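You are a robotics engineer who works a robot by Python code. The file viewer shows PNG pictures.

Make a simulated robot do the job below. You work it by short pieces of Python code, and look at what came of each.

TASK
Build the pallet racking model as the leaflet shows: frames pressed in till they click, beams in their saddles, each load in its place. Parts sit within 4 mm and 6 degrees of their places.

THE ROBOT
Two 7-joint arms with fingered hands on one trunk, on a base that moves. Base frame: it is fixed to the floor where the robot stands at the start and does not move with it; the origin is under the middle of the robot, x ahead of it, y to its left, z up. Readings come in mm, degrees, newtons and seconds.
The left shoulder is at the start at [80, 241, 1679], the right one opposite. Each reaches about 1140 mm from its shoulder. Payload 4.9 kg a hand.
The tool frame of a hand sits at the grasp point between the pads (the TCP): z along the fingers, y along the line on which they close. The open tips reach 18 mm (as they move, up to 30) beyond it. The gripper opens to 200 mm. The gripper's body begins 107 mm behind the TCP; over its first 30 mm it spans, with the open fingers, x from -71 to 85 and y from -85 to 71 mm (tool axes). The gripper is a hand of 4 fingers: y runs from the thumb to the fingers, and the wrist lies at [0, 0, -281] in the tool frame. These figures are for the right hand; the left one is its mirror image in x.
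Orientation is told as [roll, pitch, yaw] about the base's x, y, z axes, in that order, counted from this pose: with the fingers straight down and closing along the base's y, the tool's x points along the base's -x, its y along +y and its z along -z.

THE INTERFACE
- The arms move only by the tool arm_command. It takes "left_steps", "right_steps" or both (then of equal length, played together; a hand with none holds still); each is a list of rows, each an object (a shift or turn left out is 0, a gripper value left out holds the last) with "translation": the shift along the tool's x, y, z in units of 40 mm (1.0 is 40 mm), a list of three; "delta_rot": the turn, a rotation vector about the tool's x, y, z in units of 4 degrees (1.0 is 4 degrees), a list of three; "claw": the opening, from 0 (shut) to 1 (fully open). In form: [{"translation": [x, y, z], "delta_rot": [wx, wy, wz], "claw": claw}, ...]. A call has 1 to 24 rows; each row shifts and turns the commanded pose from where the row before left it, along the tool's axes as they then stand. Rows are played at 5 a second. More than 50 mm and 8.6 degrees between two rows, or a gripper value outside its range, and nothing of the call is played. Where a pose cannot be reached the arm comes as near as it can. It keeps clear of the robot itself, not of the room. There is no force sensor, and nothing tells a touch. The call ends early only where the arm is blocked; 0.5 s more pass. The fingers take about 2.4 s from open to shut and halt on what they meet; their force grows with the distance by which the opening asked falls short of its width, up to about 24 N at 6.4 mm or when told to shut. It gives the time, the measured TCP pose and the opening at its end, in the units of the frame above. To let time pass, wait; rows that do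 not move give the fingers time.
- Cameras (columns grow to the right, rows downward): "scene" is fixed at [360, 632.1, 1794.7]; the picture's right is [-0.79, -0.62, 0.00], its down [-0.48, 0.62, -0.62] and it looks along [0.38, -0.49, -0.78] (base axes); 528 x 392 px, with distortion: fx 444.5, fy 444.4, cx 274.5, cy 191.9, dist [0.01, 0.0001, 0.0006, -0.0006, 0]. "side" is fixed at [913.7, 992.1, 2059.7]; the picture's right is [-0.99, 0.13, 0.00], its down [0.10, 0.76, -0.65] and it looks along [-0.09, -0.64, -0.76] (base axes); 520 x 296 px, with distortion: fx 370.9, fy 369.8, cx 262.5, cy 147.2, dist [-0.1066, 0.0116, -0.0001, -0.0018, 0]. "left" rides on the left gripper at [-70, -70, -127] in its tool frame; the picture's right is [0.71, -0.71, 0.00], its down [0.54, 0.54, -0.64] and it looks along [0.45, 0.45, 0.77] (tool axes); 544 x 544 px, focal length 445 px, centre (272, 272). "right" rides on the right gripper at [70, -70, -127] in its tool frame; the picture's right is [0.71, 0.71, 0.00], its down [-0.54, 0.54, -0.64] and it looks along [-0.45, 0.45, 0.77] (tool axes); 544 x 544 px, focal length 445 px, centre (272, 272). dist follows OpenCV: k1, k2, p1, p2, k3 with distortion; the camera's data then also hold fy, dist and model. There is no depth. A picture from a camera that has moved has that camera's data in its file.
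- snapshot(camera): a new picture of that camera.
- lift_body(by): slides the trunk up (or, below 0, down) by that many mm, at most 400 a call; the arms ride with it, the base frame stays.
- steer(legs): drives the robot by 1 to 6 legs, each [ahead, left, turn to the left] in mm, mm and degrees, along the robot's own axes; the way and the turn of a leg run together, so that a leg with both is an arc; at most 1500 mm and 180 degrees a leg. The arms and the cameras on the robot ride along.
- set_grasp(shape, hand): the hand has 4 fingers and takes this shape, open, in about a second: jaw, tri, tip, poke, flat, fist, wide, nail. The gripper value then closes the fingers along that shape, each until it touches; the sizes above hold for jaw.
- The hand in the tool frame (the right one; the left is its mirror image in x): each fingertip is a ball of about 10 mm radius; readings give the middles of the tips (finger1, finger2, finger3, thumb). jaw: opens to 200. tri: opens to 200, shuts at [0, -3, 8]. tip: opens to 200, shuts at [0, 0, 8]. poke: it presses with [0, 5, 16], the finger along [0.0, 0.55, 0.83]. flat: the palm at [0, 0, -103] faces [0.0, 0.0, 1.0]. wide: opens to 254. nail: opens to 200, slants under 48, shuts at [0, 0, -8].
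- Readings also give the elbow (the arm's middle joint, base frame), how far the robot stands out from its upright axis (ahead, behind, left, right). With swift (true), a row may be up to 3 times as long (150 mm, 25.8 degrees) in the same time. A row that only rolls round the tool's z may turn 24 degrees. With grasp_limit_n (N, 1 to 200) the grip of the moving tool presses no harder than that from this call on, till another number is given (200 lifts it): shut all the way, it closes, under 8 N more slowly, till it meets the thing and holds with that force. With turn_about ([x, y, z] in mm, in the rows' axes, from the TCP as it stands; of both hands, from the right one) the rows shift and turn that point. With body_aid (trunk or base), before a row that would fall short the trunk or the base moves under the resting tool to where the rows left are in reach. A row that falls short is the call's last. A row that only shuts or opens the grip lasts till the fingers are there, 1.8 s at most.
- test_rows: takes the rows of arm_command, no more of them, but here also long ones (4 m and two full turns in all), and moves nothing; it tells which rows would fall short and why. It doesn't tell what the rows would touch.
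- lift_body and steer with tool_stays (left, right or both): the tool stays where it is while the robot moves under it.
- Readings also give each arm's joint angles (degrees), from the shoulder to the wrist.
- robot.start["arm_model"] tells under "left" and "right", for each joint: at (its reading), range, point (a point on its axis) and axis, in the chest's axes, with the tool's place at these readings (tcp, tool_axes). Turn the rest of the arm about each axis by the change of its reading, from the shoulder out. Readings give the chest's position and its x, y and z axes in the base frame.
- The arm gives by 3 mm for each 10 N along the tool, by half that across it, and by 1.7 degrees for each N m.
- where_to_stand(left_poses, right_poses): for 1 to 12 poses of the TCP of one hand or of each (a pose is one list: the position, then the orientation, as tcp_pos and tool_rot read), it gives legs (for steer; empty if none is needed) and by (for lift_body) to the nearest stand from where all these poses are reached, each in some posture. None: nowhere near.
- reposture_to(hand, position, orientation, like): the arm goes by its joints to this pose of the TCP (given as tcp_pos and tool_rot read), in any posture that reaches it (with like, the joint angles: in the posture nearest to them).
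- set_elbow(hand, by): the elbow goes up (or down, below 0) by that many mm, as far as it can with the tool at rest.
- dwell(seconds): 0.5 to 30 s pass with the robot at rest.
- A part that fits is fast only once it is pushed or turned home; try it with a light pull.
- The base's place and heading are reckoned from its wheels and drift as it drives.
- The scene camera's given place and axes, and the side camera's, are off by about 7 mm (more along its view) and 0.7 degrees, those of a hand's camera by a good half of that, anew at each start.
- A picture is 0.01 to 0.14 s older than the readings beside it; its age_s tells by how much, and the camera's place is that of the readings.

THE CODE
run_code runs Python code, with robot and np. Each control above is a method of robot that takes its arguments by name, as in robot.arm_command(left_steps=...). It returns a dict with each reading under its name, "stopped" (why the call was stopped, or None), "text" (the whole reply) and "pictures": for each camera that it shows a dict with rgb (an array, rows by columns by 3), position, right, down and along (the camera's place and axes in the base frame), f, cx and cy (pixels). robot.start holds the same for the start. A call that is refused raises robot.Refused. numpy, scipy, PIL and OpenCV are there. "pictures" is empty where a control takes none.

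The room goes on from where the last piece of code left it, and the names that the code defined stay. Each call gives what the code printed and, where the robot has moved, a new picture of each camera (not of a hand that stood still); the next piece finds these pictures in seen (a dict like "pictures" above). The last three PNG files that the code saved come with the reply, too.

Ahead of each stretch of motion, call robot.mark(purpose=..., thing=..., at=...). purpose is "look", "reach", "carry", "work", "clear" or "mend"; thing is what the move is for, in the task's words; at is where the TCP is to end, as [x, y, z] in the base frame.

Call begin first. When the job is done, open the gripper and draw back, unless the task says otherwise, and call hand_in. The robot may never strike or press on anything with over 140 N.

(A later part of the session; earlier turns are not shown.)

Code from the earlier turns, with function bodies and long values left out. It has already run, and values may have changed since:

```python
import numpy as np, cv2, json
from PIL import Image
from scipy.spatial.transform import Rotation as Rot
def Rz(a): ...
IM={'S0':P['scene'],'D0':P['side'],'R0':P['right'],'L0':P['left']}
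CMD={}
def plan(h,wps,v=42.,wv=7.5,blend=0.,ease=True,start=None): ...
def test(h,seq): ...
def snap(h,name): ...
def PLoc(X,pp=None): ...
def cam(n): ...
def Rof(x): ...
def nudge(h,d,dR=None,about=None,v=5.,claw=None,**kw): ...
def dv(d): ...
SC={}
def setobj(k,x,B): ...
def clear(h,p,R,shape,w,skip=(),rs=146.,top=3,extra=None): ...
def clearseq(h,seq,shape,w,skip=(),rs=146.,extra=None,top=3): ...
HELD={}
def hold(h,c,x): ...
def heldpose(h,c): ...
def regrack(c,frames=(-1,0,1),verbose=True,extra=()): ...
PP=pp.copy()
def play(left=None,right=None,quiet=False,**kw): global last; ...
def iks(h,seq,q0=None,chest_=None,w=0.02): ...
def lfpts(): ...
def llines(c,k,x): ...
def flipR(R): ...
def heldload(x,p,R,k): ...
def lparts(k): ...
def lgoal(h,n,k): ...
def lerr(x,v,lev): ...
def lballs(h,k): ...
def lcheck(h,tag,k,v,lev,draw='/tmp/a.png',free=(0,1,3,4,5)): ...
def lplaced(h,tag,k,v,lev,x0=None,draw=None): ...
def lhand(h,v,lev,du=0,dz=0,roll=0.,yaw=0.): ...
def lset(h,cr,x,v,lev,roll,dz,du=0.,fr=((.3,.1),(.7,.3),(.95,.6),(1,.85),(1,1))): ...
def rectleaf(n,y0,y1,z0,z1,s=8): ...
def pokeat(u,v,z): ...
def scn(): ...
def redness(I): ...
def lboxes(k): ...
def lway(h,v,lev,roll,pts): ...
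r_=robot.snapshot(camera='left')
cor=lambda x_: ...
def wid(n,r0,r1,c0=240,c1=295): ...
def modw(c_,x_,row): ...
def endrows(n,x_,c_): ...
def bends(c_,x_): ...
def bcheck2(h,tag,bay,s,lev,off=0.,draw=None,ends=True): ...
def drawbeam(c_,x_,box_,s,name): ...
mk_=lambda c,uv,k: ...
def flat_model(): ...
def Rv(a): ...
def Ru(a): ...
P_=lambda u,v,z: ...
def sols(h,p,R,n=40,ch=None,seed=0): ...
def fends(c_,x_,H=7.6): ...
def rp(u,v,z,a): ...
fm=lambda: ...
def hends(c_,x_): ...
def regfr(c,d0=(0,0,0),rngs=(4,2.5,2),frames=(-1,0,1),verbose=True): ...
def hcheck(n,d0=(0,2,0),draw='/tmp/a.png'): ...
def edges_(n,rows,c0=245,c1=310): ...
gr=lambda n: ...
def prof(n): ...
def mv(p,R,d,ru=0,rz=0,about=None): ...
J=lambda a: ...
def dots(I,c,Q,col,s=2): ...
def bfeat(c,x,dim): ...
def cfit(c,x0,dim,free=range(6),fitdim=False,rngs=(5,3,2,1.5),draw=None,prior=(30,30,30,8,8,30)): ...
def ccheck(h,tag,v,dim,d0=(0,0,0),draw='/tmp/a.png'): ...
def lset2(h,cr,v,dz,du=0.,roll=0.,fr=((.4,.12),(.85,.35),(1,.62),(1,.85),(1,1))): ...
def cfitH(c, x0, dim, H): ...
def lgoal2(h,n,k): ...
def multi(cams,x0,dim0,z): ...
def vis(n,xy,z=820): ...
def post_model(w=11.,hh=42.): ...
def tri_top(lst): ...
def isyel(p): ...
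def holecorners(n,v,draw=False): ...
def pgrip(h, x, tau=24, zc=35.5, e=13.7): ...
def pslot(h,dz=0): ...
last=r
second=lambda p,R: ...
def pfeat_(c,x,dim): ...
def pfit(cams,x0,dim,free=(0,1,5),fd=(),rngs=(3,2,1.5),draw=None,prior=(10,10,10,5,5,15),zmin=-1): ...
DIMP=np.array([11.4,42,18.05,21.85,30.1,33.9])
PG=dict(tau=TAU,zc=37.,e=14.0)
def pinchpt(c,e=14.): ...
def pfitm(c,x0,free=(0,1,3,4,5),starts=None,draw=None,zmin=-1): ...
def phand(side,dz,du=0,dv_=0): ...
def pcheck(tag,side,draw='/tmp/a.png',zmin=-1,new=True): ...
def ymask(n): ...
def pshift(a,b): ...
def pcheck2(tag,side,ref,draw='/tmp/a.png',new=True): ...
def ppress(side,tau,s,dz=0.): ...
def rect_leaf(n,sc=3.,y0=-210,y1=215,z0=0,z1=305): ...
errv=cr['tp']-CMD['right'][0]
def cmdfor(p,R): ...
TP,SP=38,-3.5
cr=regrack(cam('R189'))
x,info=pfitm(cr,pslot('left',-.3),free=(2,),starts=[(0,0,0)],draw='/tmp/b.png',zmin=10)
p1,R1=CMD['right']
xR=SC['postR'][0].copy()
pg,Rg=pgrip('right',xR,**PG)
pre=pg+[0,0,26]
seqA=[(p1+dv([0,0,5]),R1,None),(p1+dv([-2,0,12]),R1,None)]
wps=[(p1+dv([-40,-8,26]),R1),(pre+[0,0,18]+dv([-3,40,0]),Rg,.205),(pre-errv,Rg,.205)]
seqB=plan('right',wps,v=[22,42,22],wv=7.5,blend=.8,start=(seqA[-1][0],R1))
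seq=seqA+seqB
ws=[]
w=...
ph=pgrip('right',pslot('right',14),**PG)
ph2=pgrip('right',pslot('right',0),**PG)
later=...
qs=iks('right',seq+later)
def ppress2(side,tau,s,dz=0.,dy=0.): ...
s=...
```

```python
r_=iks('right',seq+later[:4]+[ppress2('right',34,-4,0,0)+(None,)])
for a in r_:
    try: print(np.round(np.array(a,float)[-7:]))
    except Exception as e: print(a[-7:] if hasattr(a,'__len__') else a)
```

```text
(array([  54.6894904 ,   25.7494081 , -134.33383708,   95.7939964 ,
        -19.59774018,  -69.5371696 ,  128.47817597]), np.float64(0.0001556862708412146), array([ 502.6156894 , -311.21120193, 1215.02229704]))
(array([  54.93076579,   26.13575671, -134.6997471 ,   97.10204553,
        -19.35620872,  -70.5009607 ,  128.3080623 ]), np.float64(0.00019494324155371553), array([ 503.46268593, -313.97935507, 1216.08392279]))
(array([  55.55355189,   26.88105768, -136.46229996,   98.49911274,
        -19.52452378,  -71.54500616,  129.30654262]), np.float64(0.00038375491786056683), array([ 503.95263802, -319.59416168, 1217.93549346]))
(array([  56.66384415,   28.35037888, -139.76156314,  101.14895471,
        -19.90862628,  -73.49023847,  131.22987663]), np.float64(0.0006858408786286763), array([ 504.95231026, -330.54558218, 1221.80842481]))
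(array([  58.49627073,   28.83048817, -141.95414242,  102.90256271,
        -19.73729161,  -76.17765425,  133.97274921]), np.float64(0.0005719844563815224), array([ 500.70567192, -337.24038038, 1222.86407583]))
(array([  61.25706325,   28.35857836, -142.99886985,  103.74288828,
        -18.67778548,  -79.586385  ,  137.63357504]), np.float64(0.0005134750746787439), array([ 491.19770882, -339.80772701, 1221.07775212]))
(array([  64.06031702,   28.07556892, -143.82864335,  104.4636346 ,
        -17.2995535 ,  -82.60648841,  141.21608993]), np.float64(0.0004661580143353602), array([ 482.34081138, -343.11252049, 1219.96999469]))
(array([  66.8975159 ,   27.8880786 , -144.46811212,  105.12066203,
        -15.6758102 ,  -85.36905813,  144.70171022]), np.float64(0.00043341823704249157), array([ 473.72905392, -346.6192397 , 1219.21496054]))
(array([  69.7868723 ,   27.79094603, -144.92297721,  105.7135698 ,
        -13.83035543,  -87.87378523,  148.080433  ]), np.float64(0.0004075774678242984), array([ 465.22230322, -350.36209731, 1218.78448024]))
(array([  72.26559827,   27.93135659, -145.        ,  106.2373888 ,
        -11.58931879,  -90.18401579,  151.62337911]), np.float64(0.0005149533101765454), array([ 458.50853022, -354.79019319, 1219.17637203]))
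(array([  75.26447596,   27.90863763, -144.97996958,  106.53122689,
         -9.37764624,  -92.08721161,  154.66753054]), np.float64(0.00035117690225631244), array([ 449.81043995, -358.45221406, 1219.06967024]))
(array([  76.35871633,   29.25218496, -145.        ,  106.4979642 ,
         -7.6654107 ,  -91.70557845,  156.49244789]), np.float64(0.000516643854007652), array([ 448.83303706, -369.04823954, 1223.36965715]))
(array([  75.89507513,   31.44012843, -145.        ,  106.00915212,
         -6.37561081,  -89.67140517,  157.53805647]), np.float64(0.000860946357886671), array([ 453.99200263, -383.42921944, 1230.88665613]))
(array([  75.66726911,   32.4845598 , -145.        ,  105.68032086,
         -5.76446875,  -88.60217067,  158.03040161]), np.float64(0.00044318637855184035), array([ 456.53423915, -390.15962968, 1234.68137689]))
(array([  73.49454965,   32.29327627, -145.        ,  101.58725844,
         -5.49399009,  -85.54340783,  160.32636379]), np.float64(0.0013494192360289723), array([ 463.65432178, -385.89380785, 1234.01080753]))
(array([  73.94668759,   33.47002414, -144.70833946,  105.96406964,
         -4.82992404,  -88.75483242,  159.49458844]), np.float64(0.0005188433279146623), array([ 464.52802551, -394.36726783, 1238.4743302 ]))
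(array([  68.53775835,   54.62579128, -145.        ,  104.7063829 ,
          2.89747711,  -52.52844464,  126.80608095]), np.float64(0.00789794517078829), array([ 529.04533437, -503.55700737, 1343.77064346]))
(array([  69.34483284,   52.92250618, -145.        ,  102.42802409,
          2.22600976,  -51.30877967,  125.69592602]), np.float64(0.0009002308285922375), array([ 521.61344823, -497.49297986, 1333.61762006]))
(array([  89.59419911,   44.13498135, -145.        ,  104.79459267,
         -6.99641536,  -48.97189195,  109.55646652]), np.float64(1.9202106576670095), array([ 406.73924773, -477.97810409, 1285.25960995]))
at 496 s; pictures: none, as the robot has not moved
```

```python
robot.mark(purpose='clear',thing='left post',at=[float(a) for a in seq[3][0]])
play(right=seq[:4],quiet=True)
robot.mark(purpose='reach',thing='right post',at=[float(a) for a in pg])
play(right=seq[4:])
print(last['right_fingertips'])
snap('right','R190');c=cam('R190')
x,dim,info=pfit([c],xR,DIMP,draw='/tmp/b.png');print(x.round(2),(x-xR).round(2),info)
print('cam-cmd',(c['tp']-CMD['right'][0]).round(2))
Image.fromarray(cv2.resize(IM['R190']['rgb'],None,fx=1.6,fy=1.6,interpolation=cv2.INTER_CUBIC)).save('/tmp/a.png')
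```

```text
t=500.0 r cmd [698.5, -100.8, 864.0] err [-0.8, 0.1, -0.7] [-0.1, -0.1, 0.4] w 40.9 el [445, -388, 1231] q [78, 32, -146, 106, -7, -88, 156]
[[29.5, 0.0, 7.7], [0.6, 30.6, 7.4], [-30.2, -0.6, 7.7], [-0.3, -31.2, 8.1]]
[ 710.53 -111.68  799.7     0.      0.    -38.69] [0.85 1.15 0.   0.   0.   1.6 ] n=[59] inl=53 med=0.16
cam-cmd [-0.2  -0.68 -0.61]
at 500 s; pictures: scene, right, side, b.png, a.png
```

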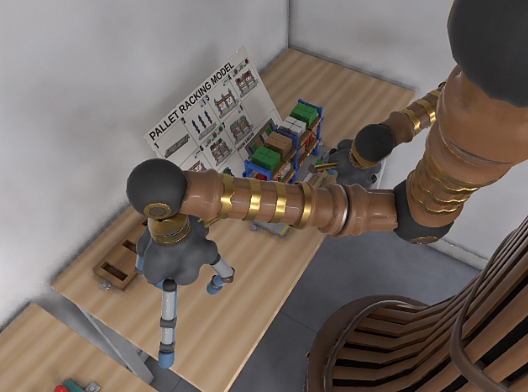

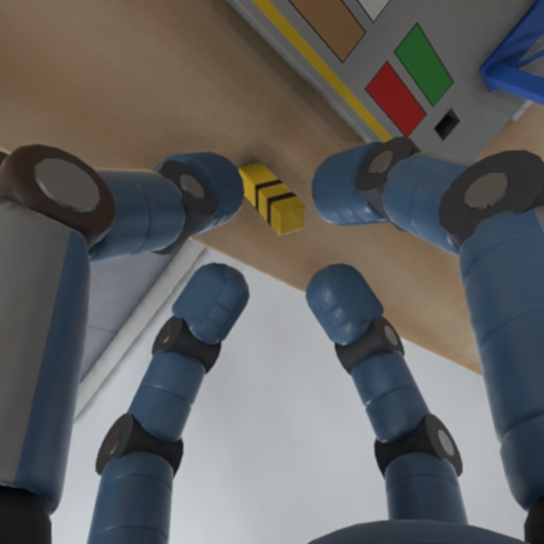

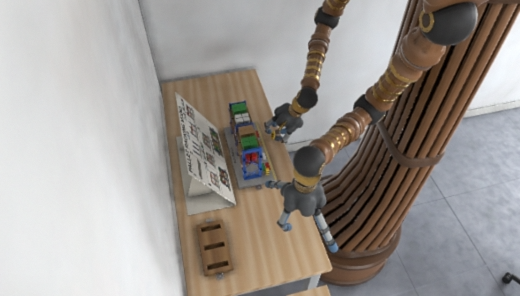

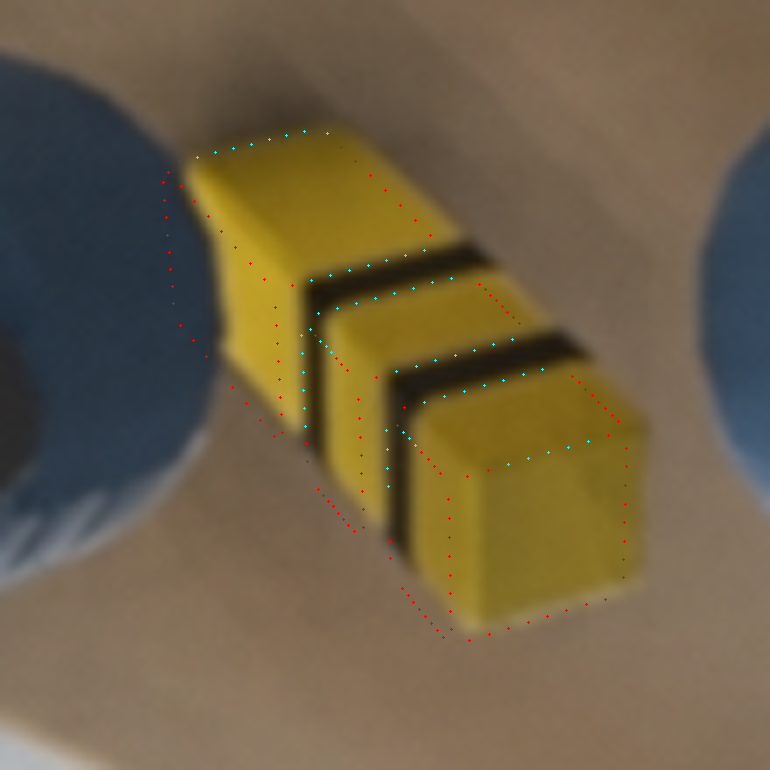

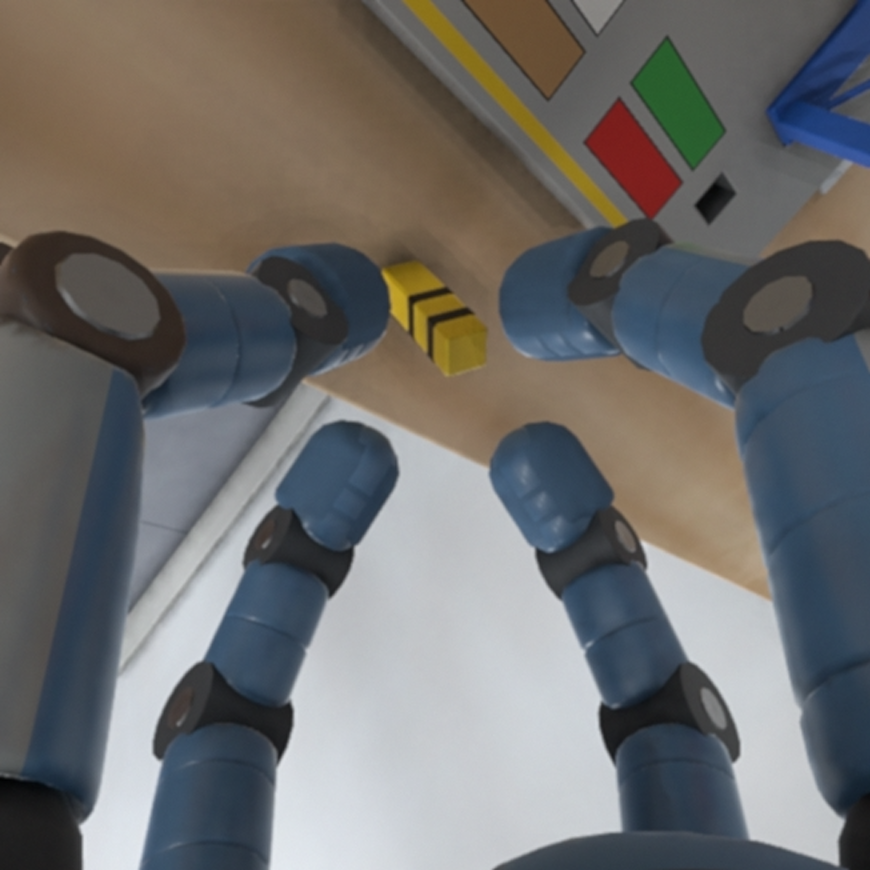

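```python
x2,info=pfitm(c,x,free=(0,1,5),starts=[(a,b,0) for a in(0,1,2,3) for b in(-.5,0,.5)],draw='/tmp/b.png');print(x2.round(2),(x2-xR).round(2),info)
x3,_,info=pfit([c],x2,DIMP,free=(0,1,2,5),rngs=(1.5,1.5));print(x3.round(2),info)
```

```text
[ 711.73 -112.63  799.7     0.      0.    -38.95] [2.05 0.2  0.   0.   0.   1.35] n=[148] inl=140 med=0.24
[ 711.69 -113.13  799.05    0.      0.    -38.97] n=[148] inl=142 med=0.24
at 500 s; pictures: b.png
```

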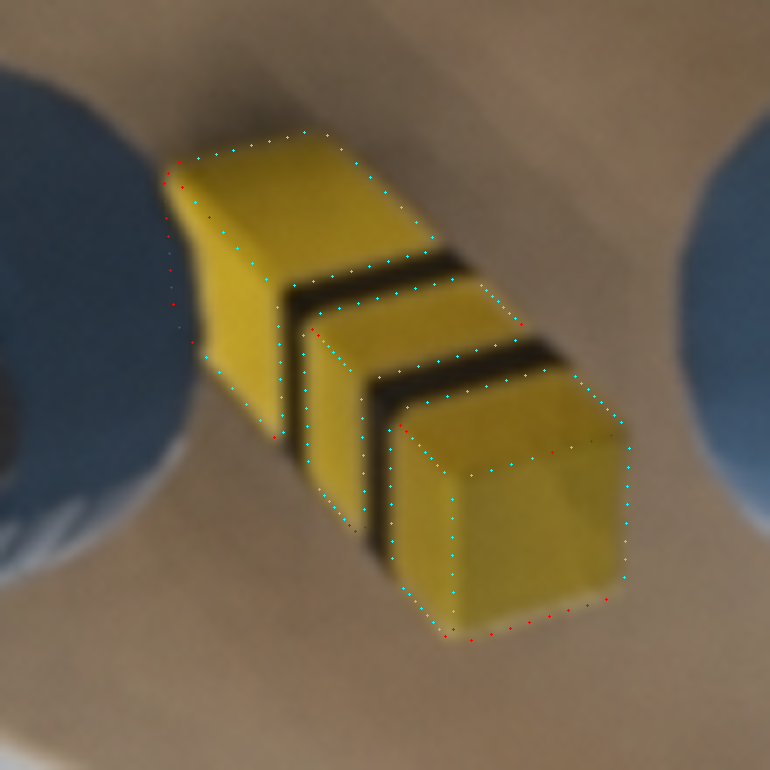

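```python
xR=x2.copy();xR[:3]=(x2[:3]*2+x3[:3])/3;setobj('postR',xR,SC['postR'][1])
PG2=dict(PG,e=15.2)
pg,Rg=pgrip('right',xR,**PG2);ce=c['tp']-CMD['right'][0];eR=c['tR']@CMD['right'][1].T
pgc,Rgc=pg-ce,eR.T@Rg
seq=plan('right',[(pgc,Rgc)],v=10)
print(clearseq('right',[(p+ce,eR@R,k) for p,R,k in seq],'jaw',41))
robot.mark(purpose='reach',thing='right post',at=[float(a) for a in pgc])
play(right=seq)
snap('right','R191');c=cam('R191')
x4,info=pfitm(c,xR,free=(0,1,5),starts=[(a,b,0) for a in(-1,0,1) for b in(-.5,0,.5)],draw='/tmp/b.png');print(x4.round(2),(x4-xR).round(2),info)
pw,Rw=pgrip('right',x4,**PG2);print('hand err in post axes',((c['tp']-pw)@Rof(x4)).round(2),np.degrees(Rot.from_matrix(c['tR']@Rw.T).as_rotvec()).round(2))
print(last['right_fingertips'])
```

```text
[(5.8, 'postR', 'f[0, 1]2', 3), (10.7, 'table', 'f[0, -1]2', 3), (26.3, 'plate', 'f[1, 0]2', 3)]
 t=501.1 r cmd [698.6, -101.3, 837.6] err [-0.1, 0.3, -0.3] [-0.2, -0.0, -0.1] w 40.9 el [446, -384, 1228] q [77, 31, -146, 102, -8, -85, 157]
[ 711.08 -113.74  799.48    0.      0.    -40.33] [-0.64 -0.95  0.    0.    0.   -1.39] n=[159] inl=152 med=0.24
hand err in post axes [ 0.23  0.57 -0.14] [-0.21  0.03  0.84]
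[[29.5, 0.0, 7.7], [0.6, 30.6, 7.4], [-30.2, -0.6, 7.7], [-0.3, -31.2, 8.1]]
at 501 s; pictures: scene, right, side, b.png
```

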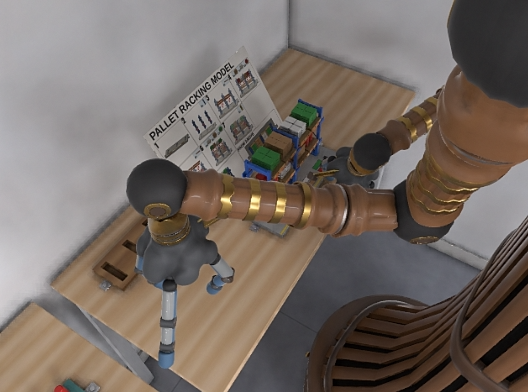

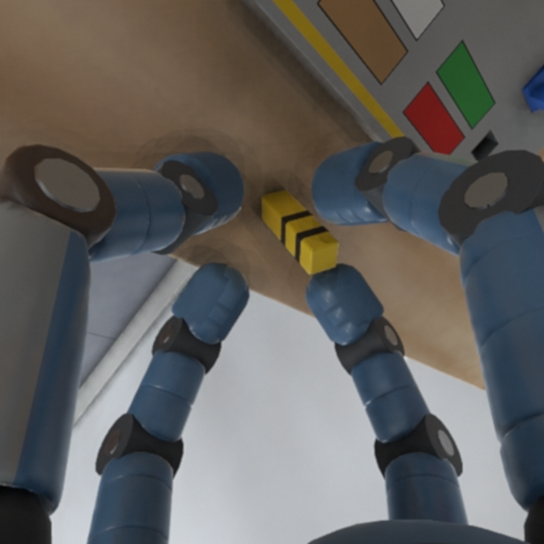

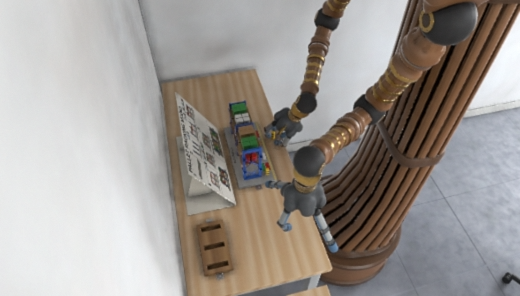

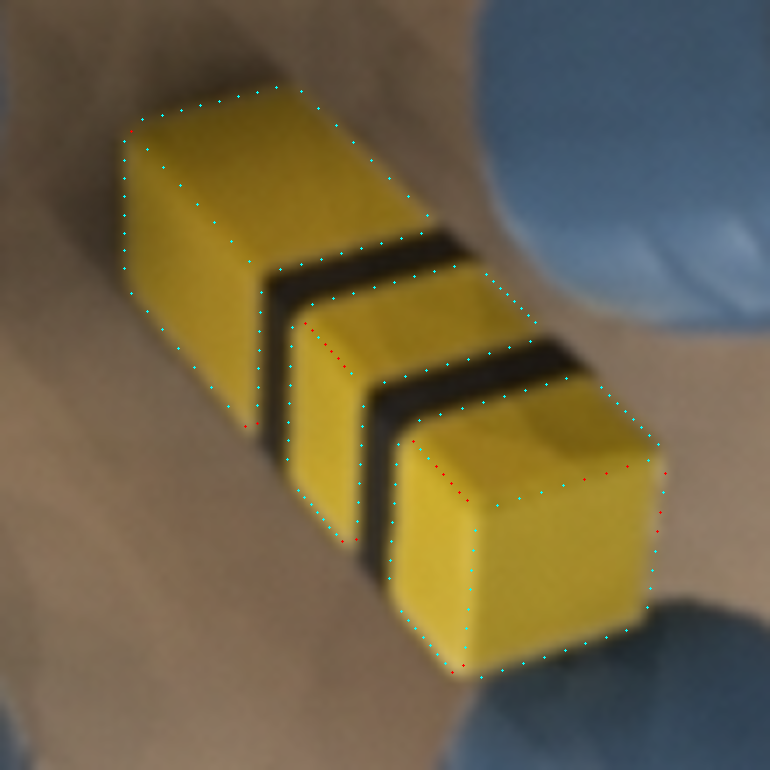

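```python
p,R=CMD['right'];pin=pinchpt(c,15.2)
M=Rz(-0.7);pn=pin+M@(p-pin)+Rof(x4)@[0,-.4,0];Rn=M@R
# rotation about the pinch point moves the TCP; keep the pinch point where it is wanted
print('pinch err',((pinchpt(c,15.2)-(x4[:3]+[0,0,37]))@Rof(x4)).round(2))
e_=((pinchpt(c,15.2)-(x4[:3]+[0,0,37]))@Rof(x4));pn=pin+M@(p-pin)-Rof(x4)@[0,e_[1]*.8,0]
play(right=[(pn,Rn,.16),(pn,Rn,.075),(pn,Rn,None),(pn,Rn,None)],grasp_limit_n=2.5)
print(last['right_fingertips'])
snap('right','R192');c=cam('R192')
x5,info=pfitm(c,x4,free=(0,1,3,4,5),starts=[(a,b,0) for a in(-4,-3,-2,-1,0) for b in(-.7,0,.7)],draw='/tmp/b.png');print(x5.round(2),((x5[:3]-x4[:3])@Rof(x4)).round(2),info)
Image.fromarray(cv2.resize(IM['R192']['rgb'][120:340,170:390],None,fx=4,fy=4,interpolation=cv2.INTER_CUBIC)).save('/tmp/a.png')
```

```text
pinch err [ 0.23  0.82 -0.1 ]
 t=506.8 r cmd [698.3, -101.7, 837.6] err [-0.9, -0.0, -1.2] [-0.1, -0.0, 0.1] w 18.9 el [446, -382, 1227] q [78, 31, -146, 102, -8, -85, 157]
[[17.2, -2.0, 8.7], [-1.6, 18.9, 7.9], [-15.8, -0.6, 6.5], [-0.2, -17.2, 7.0]]
[ 7.0675e+02 -1.1007e+02  7.9948e+02  3.0000e-02  8.4000e-01 -3.9530e+01] [-5.68 -0.    0.  ] n=[65] inl=65 med=0.22
at 507 s; pictures: scene, right, side, b.png, a.png
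```

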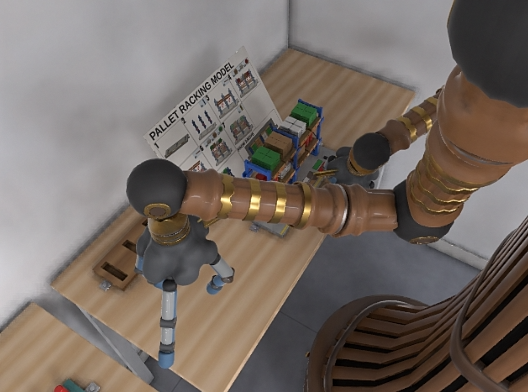

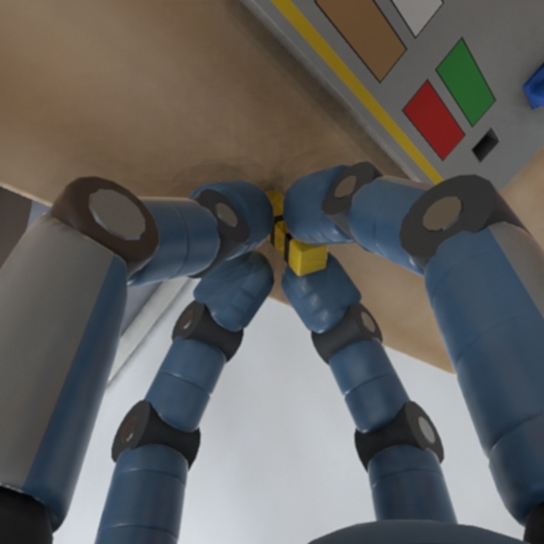

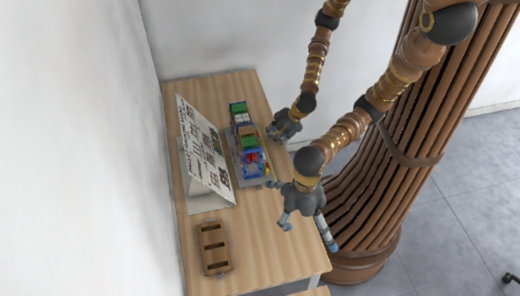

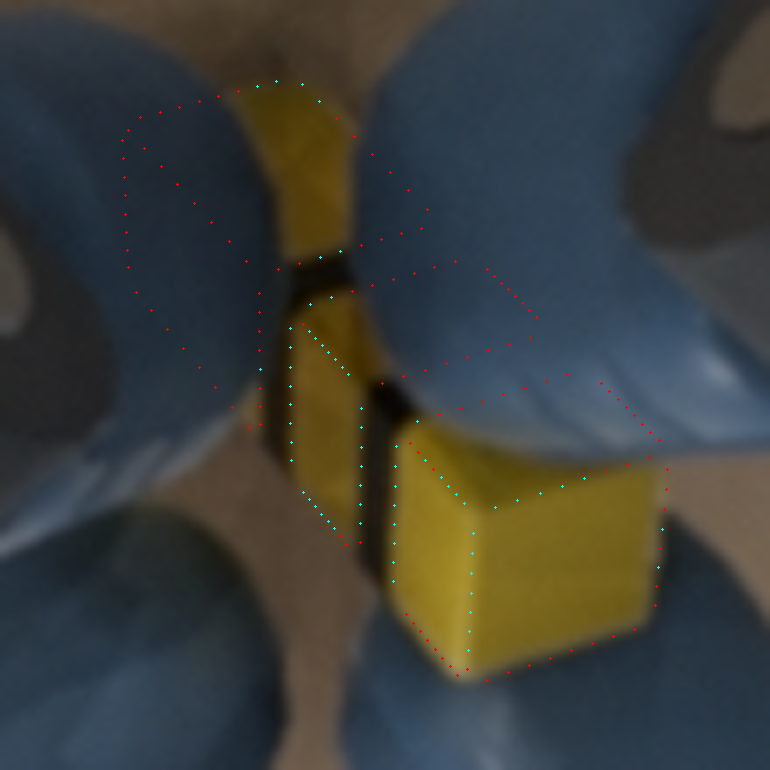

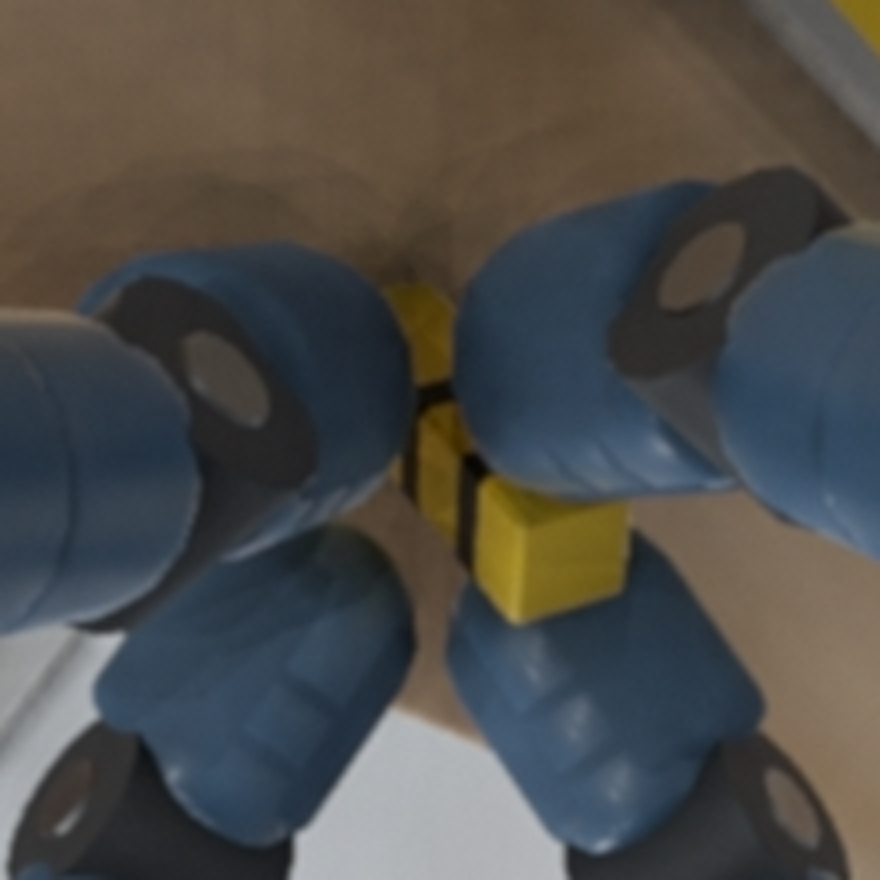

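```python
hold('right',c,x5)
hp=HELD['right'][0];print('held',hp.round(2))
for dz in(14,10,5,0,-.3):
    ph,Rh_=phand('right',dz);print(dz,PLoc(ph).round(1),clear('right',ph,Rh_,'jaw',18.5,top=3,skip=('postR',)))
p,R=CMD['right']
ph,Rh_=phand('right',14)
robot.mark(purpose='carry',thing='right post',at=[float(a) for a in phand('right',0)[0]])
play(right=plan('right',[(p+[0,0,8],R),(p+[0,0,27],R)],v=[5,10]))
print(last['right_fingertips'])
snap('right','R193');print(pshift('R192','R193'))
c3=cam('R193');xa=heldpose('right',c3);x6,info=pfitm(c3,xa,starts=[(0,0,0),(.7,0,0),(-.7,0,0)],draw='/tmp/b.png');print(xa.round(2),x6.round(2),info)
print('base z in plate',PLoc(xa[:3]).round(1))
```

```text
held [-3.76 -4.43 38.74]
14 [ -74.7 -132.3   41.2] [(4.7, 'rR0', 'f[1, 0]1'), (8.9, 'frame-1', 'f[1, 0]2'), (9.0, 'beamRF0', 'f[1, 0]1')]
10 [ -74.7 -132.3   37.2] [(5.1, 'rR0', 'f[1, 0]1'), (9.0, 'beamRF0', 'f[1, 0]1'), (9.0, 'frame-1', 'f[1, 0]2')]
5 [ -74.7 -132.3   32.2] [(5.5, 'rR0', 'f[1, 0]1'), (8.9, 'plate', 'f[0, -1]2'), (9.0, 'beamRF0', 'f[1, 0]1')]
0 [ -74.7 -132.3   27.2] [(3.9, 'plate', 'f[0, -1]2'), (5.4, 'rR0', 'f[1, 0]1'), (9.1, 'beamRF0', 'f[1, 0]1')]
-0.3 [ -74.7 -132.3   26.9] [(3.6, 'plate', 'f[0, -1]2'), (5.3, 'rR0', 'f[1, 0]1'), (9.1, 'beamRF0', 'f[1, 0]1')]
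 t=508.1 r cmd [698.3, -101.7, 864.6] err [0.1, -0.5, -0.2] [-0.1, 0.1, 0.0] w 18.9 el [447, -390, 1229] q [78, 32, -146, 106, -7, -88, 156]
[[17.8, -2.2, 7.0], [-1.6, 18.9, 7.9], [-15.8, -0.6, 6.5], [-0.2, -17.2, 7.0]]
[(-0.21, 1.13, 0.993), (-0.1, 0.3, 0.989), (-0.38, 0.12, 0.996)]
[ 7.0747e+02 -1.1008e+02  8.2689e+02  8.0000e-02  9.1000e-01 -3.9650e+01] [ 7.0707e+02 -1.0966e+02  8.2688e+02 -5.0000e-02  1.8200e+00 -3.9200e+01] n=[57] inl=57 med=0.21
base z in plate [-143.8  -60.9   12.9]
at 508 s; pictures: scene, right, side, b.png
```

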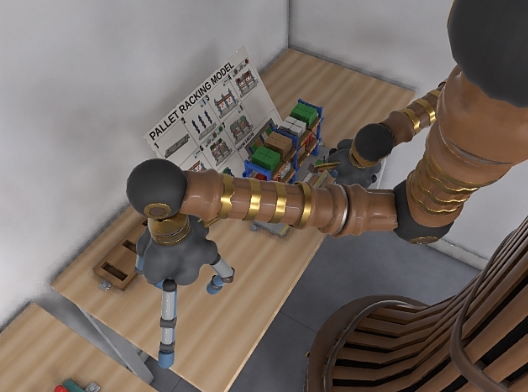

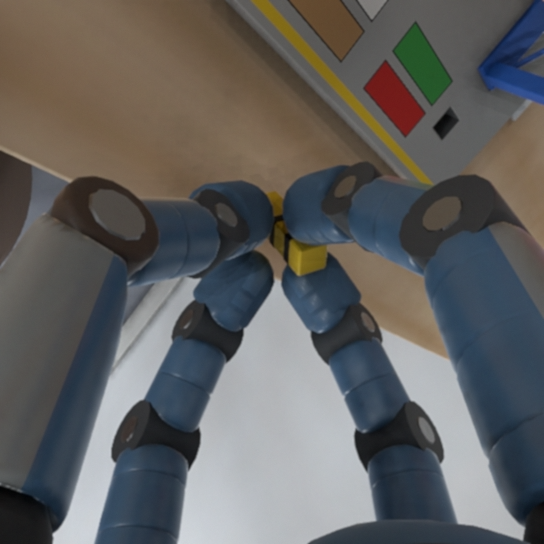

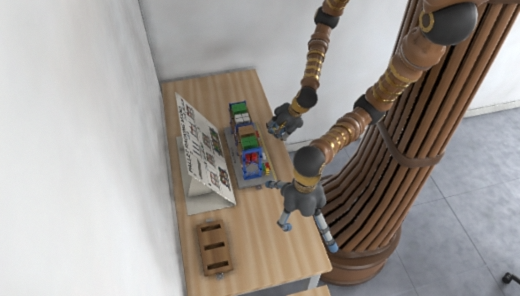

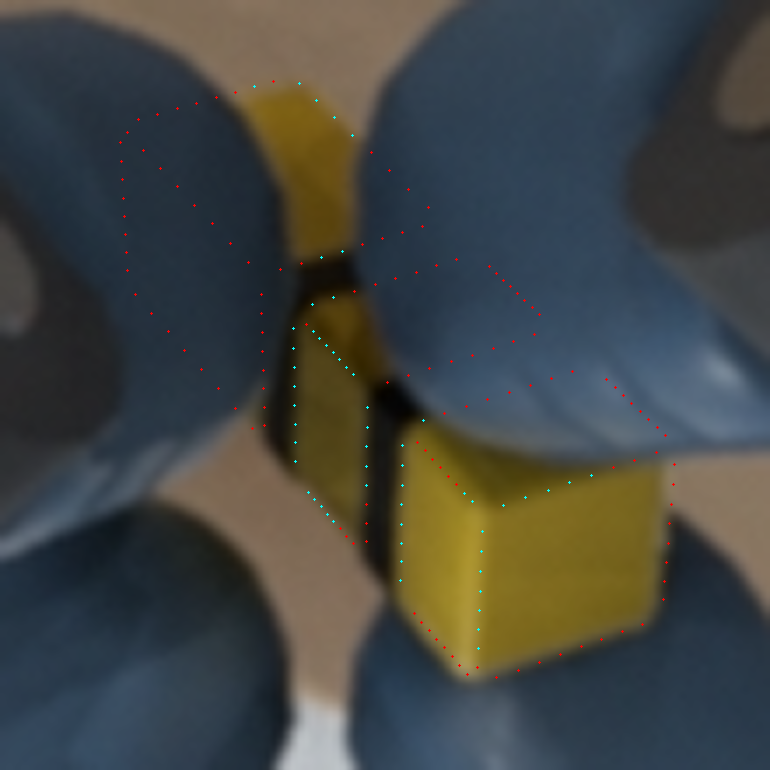

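```python
xh=.35*xa+.65*x6;hold('right',c3,xh)
ph,Rh_=phand('right',14,du=-.3)
p,R=CMD['right']
mid=phand('right',21,du=-14,dv_=3)[0]
seq=plan('right',[(mid,Rh_),(ph,Rh_)],v=[25,8],wv=6.,blend=.6)
print(clearseq('right',seq,'jaw',18.5,skip=('postR',)))
print([ (PLoc(p_+R_@HELD['right'][0]).round(0).tolist()) for p_,R_,_ in seq])
t=test('right',seq+[phand('right',-.3)+(None,)]);print(t.split('\n')[0])
assert 'every row' in t
play(right=seq)
print(last['right_fingertips'])
x,cr=pcheck2('194','right','R193')
```

```text
[(5.1, 'rR0', 'f[1, 0]1', 10), (9.2, 'frame-1', 'f[1, 0]2', 10), (9.4, 'beamRF0', 'f[1, 0]1', 10)]
[[-139.0, -64.0, 13.0], [-131.0, -73.0, 13.0], [-122.0, -82.0, 13.0], [-113.0, -90.0, 12.0], [-105.0, -99.0, 12.0], [-97.0, -108.0, 12.0], [-88.0, -116.0, 11.0], [-80.0, -125.0, 11.0], [-73.0, -130.0, 9.0], [-66.0, -131.0, 6.0], [-63.0, -132.0, 4.0]]
every row is in reach
 t=510.6 r cmd [784.1, -173.0, 855.0] err [0.2, -1.0, -0.6] [0.1, 0.2, -0.2] w 18.9 el [525, -503, 1341] q [69, 54, -145, 105, 0, -53, 129]
[[17.8, -2.2, 7.0], [-1.6, 18.9, 7.9], [-15.8, -0.6, 6.5], [-0.4, -16.0, 7.2]]
  rack [97, 25] [-1.03, -0.76, -0.21, 0.13, -0.09, -0.18] [0.15, 0.1]
R194 by hold [-1.04, -1.81, 13.09, 0.23, 0.01, -0.37] | raw [0.12, -1.26, 13.39] | slip [(-0.12, -0.66, 0.981), (0.19, 0.18, 0.981), (-0.69, -0.19, 0.991)] | clear [(5.9, 'rR0', 'f[1, 0]1'), (9.4, 'frame-1', 'f[1, 0]1')]
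at 511 s; pictures: scene, right, side, a.png
```

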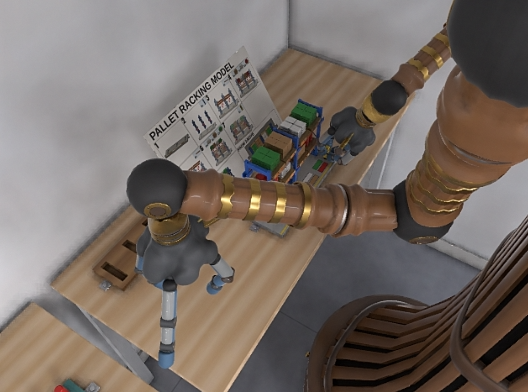

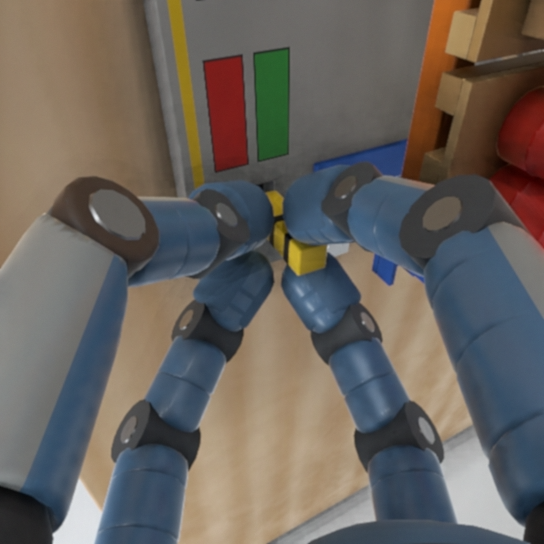

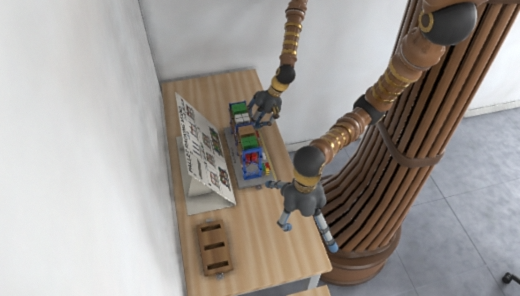

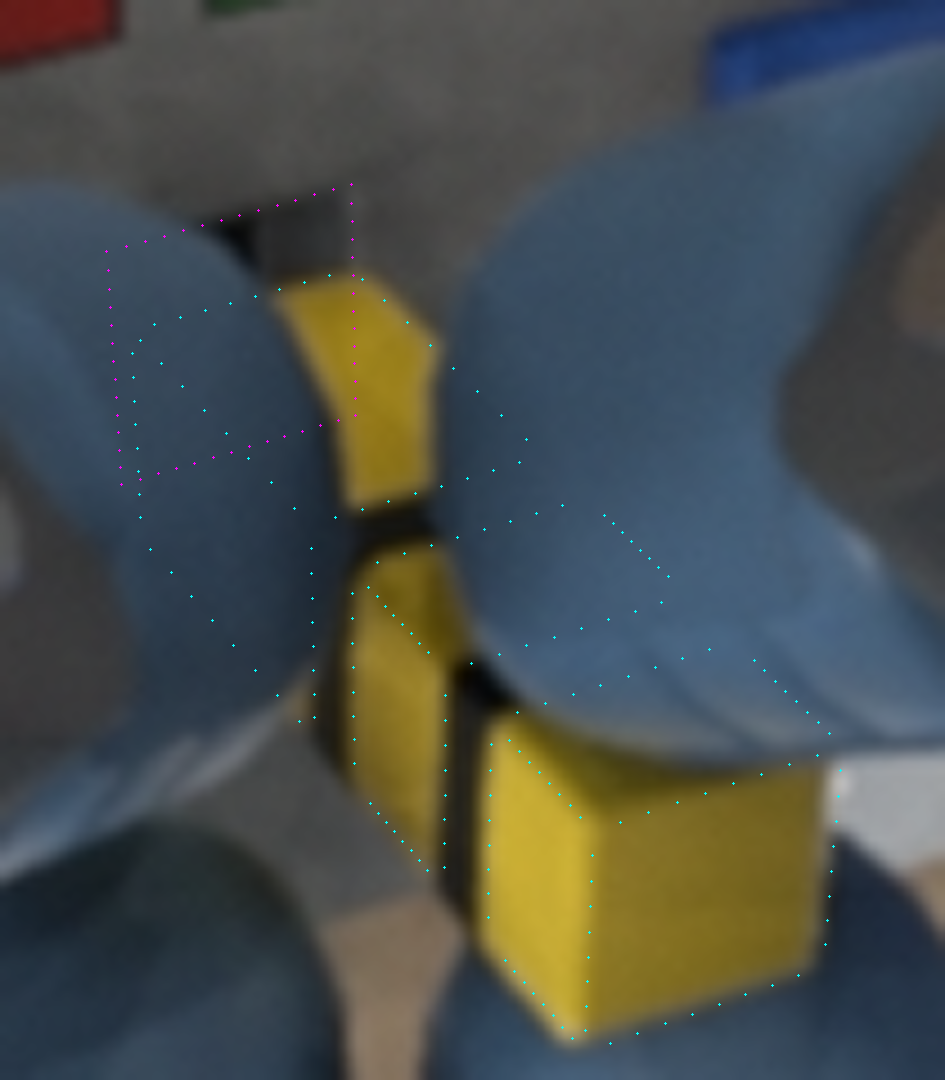

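```python
nudge('right',[1.0,1.7,-1.2],v=1.5)
x,cr=pcheck2('195','right','R193')
```

```text
t=511.2 r cmd [784.9, -171.2, 853.8] err [0.2, -2.7, -0.3] [0.1, -0.0, -0.3] w 18.9 el [530, -501, 1339] q [69, 54, -145, 105, 0, -53, 129]
  rack [89, 36] [-0.74, 0.23, -0.77, 0.17, -0.04, -0.07] [0.16, 0.34]
R195 by hold [-0.12, -0.86, 11.65, 0.21, -0.09, -0.28] | raw [0.56, -1.51, 12.64] | slip [(-0.06, -0.72, 0.984), (0.13, 0.22, 0.984), (-0.65, -0.21, 0.991)] | clear [(5.2, 'rR0', 'f[1, 0]1'), (8.8, 'frame-1', 'f[1, 0]2')]
at 511 s; pictures: scene, side, a.png
```

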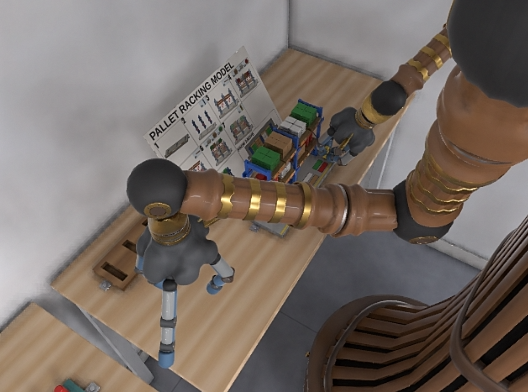

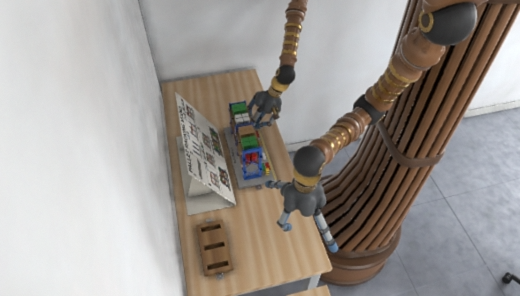

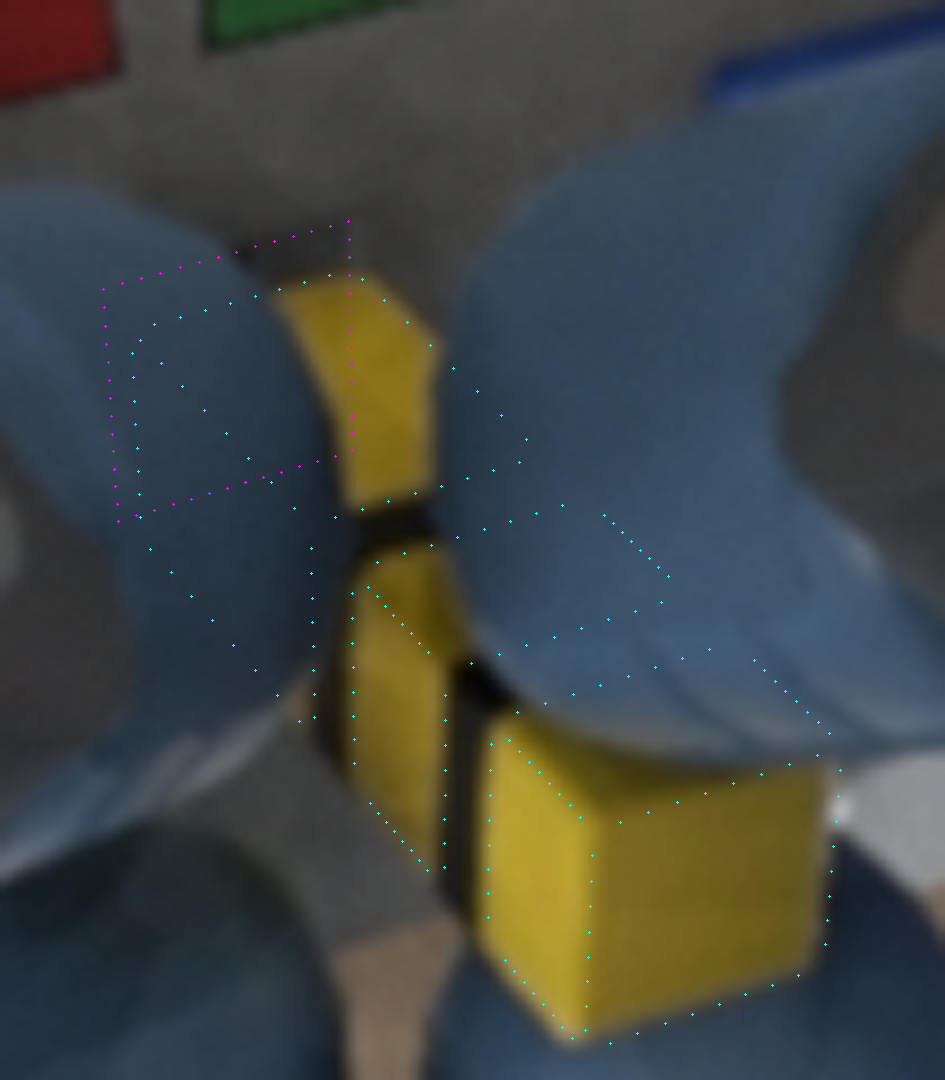

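```python
x,cr=pcheck2('196','right','R193')
er=(x[:3]-pslot('right')[:3])@Rz(PP[3])
if abs(er[1])>.35:
    nudge('right',[-er[0]*.8,-er[1],0],v=1.5)
    x,cr=pcheck2('197','right','R193')
```

```text
rack [87, 36] [-0.79, 0.22, -0.77, 0.17, -0.06, -0.08] [0.16, 0.32]
R196 by hold [-0.14, -0.87, 11.68, 0.21, -0.11, -0.28] | raw [0.56, -1.51, 12.64] | slip [(-0.01, -0.71, 0.983), (0.16, 0.2, 0.982), (-0.65, -0.21, 0.991)] | clear [(5.2, 'rR0', 'f[1, 0]1'), (8.9, 'frame-1', 'f[1, 0]2')]
 t=511.7 r cmd [784.9, -170.4, 853.8] err [1.1, -1.7, -0.7] [0.1, 0.2, -0.1] w 18.9 el [524, -504, 1340] q [69, 54, -145, 105, 0, -53, 129]
  rack [96, 40] [-1.04, -1.07, -0.41, 0.18, -0.15, -0.2] [0.19, 0.24]
R197 by hold [0.36, 0.55, 11.94, 0.35, -0.07, -0.3] | raw [1.44, 1.33, 12.42] | slip [(0.02, -0.67, 0.983), (0.14, 0.21, 0.985), (-0.65, -0.21, 0.991)] | clear [(4.6, 'rR0', 'f[1, 0]1'), (8.7, 'frame-1', 'f[1, 0]2')]
at 512 s; pictures: scene, side, a.png
```

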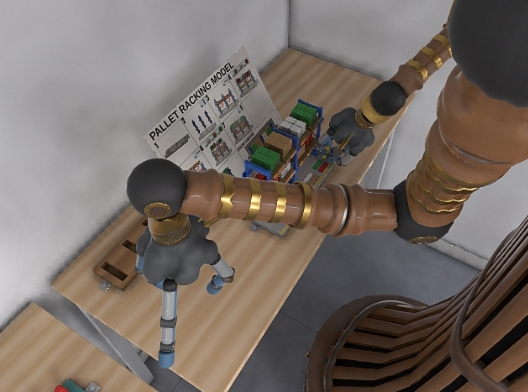

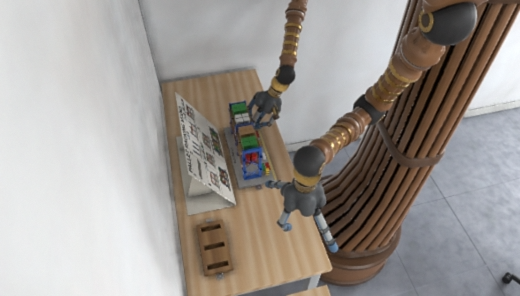

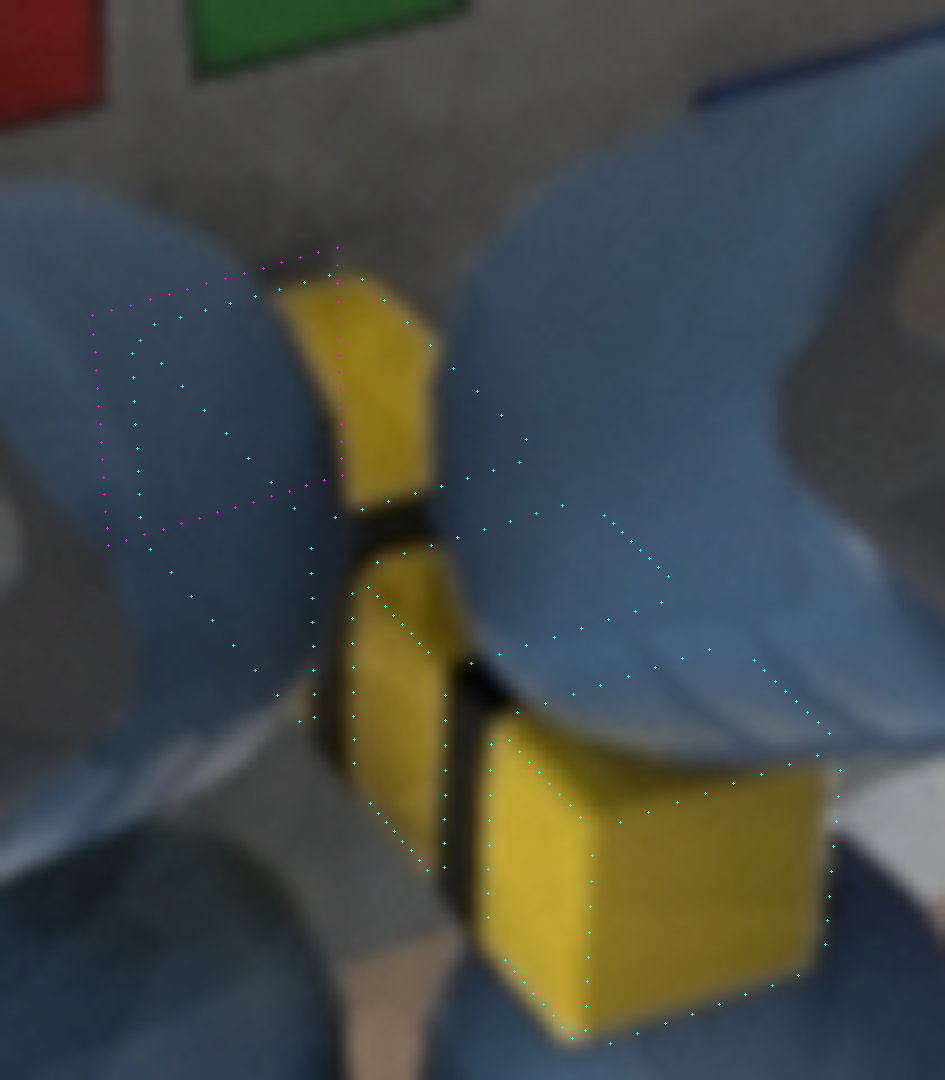

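```python
nudge('right',[-.3,-.45,-1.4],v=1.5)
x,cr=pcheck2('198','right','R193')
```

```text
t=512.5 r cmd [784.6, -170.8, 852.4] err [-1.9, -0.4, -1.2] [0.1, 0.2, -0.1] w 18.9 el [523, -501, 1335] q [69, 54, -145, 104, 0, -53, 129]
  rack [86, 37] [0.25, -0.75, -0.08, 0.1, -0.18, -0.15] [0.17, 0.14]
R198 by hold [-0.35, 0.23, 9.74, 0.22, -0.11, -0.27] | raw [-0.73, 0.99, 9.72] | slip [(-0.02, -0.87, 0.987), (0.14, 0.21, 0.983), (-0.61, -0.22, 0.991)] | clear [(5.7, 'rR0', 'f[1, 0]1'), (9.4, 'frame-1', 'f[1, 0]2')]
at 513 s; pictures: scene, side, a.png
```

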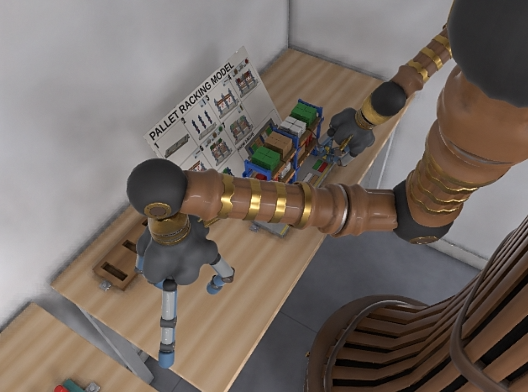

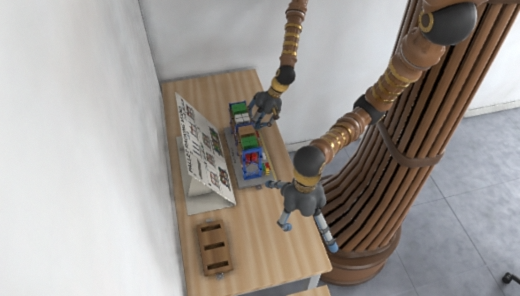

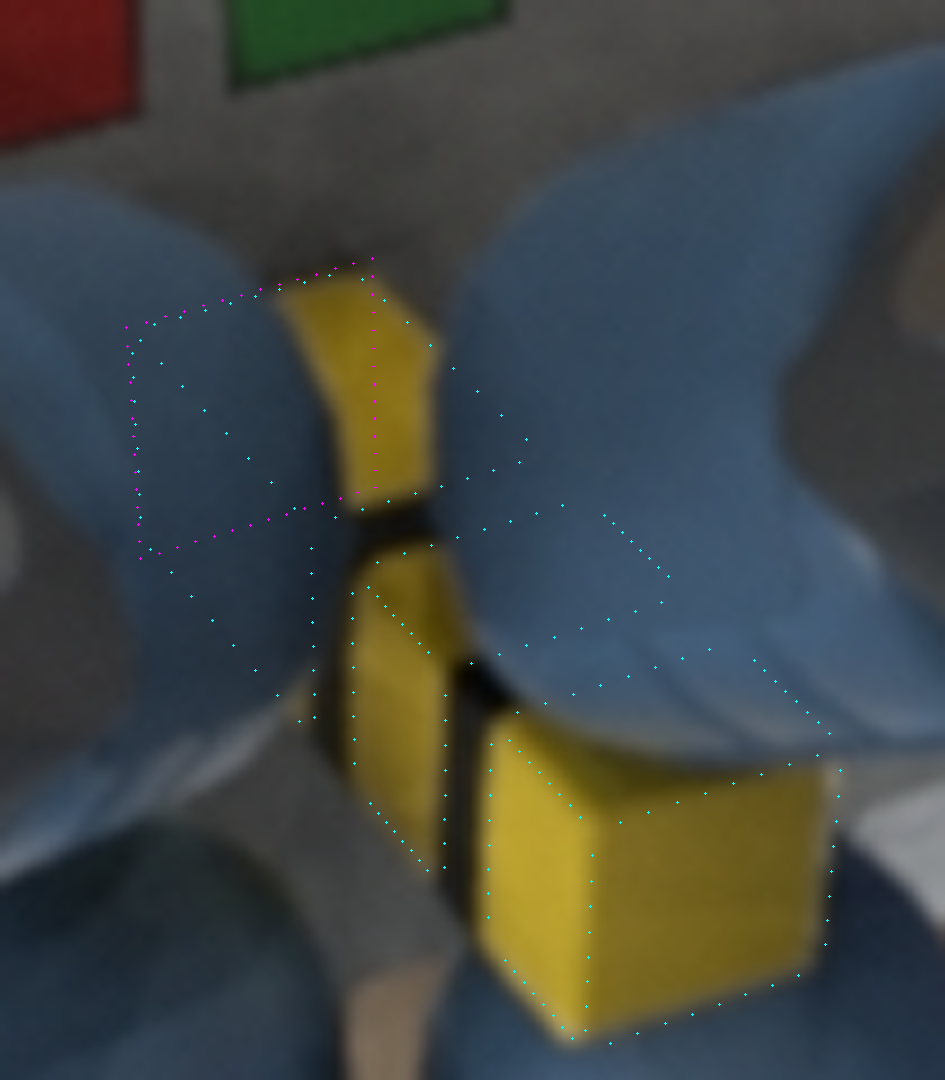

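```python
nudge('right',[.15,-.1,-2.5],v=1.3)
x,cr=pcheck2('199','right','R193')
```

```text
t=513.1 r cmd [784.8, -170.9, 849.9] err [0.3, -0.9, -0.7] [0.1, 0.2, -0.1] w 18.9 el [524, -500, 1336] q [69, 54, -145, 104, 0, -53, 129]
  rack [94, 37] [-0.26, -0.6, -0.32, 0.11, -0.13, -0.15] [0.18, 0.13]
R199 by hold [0.01, 0.27, 7.93, 0.22, -0.05, -0.3] | raw [0.26, 0.78, 8.25] | slip [(-0.02, 0.23, 0.987), (0.13, 0.52, 0.987), (-0.56, -0.16, 0.991)] | clear [(5.7, 'rR0', 'f[1, 0]1'), (9.0, 'frame-1', 'f[1, 0]2')]
at 513 s; pictures: scene, side, a.png
```

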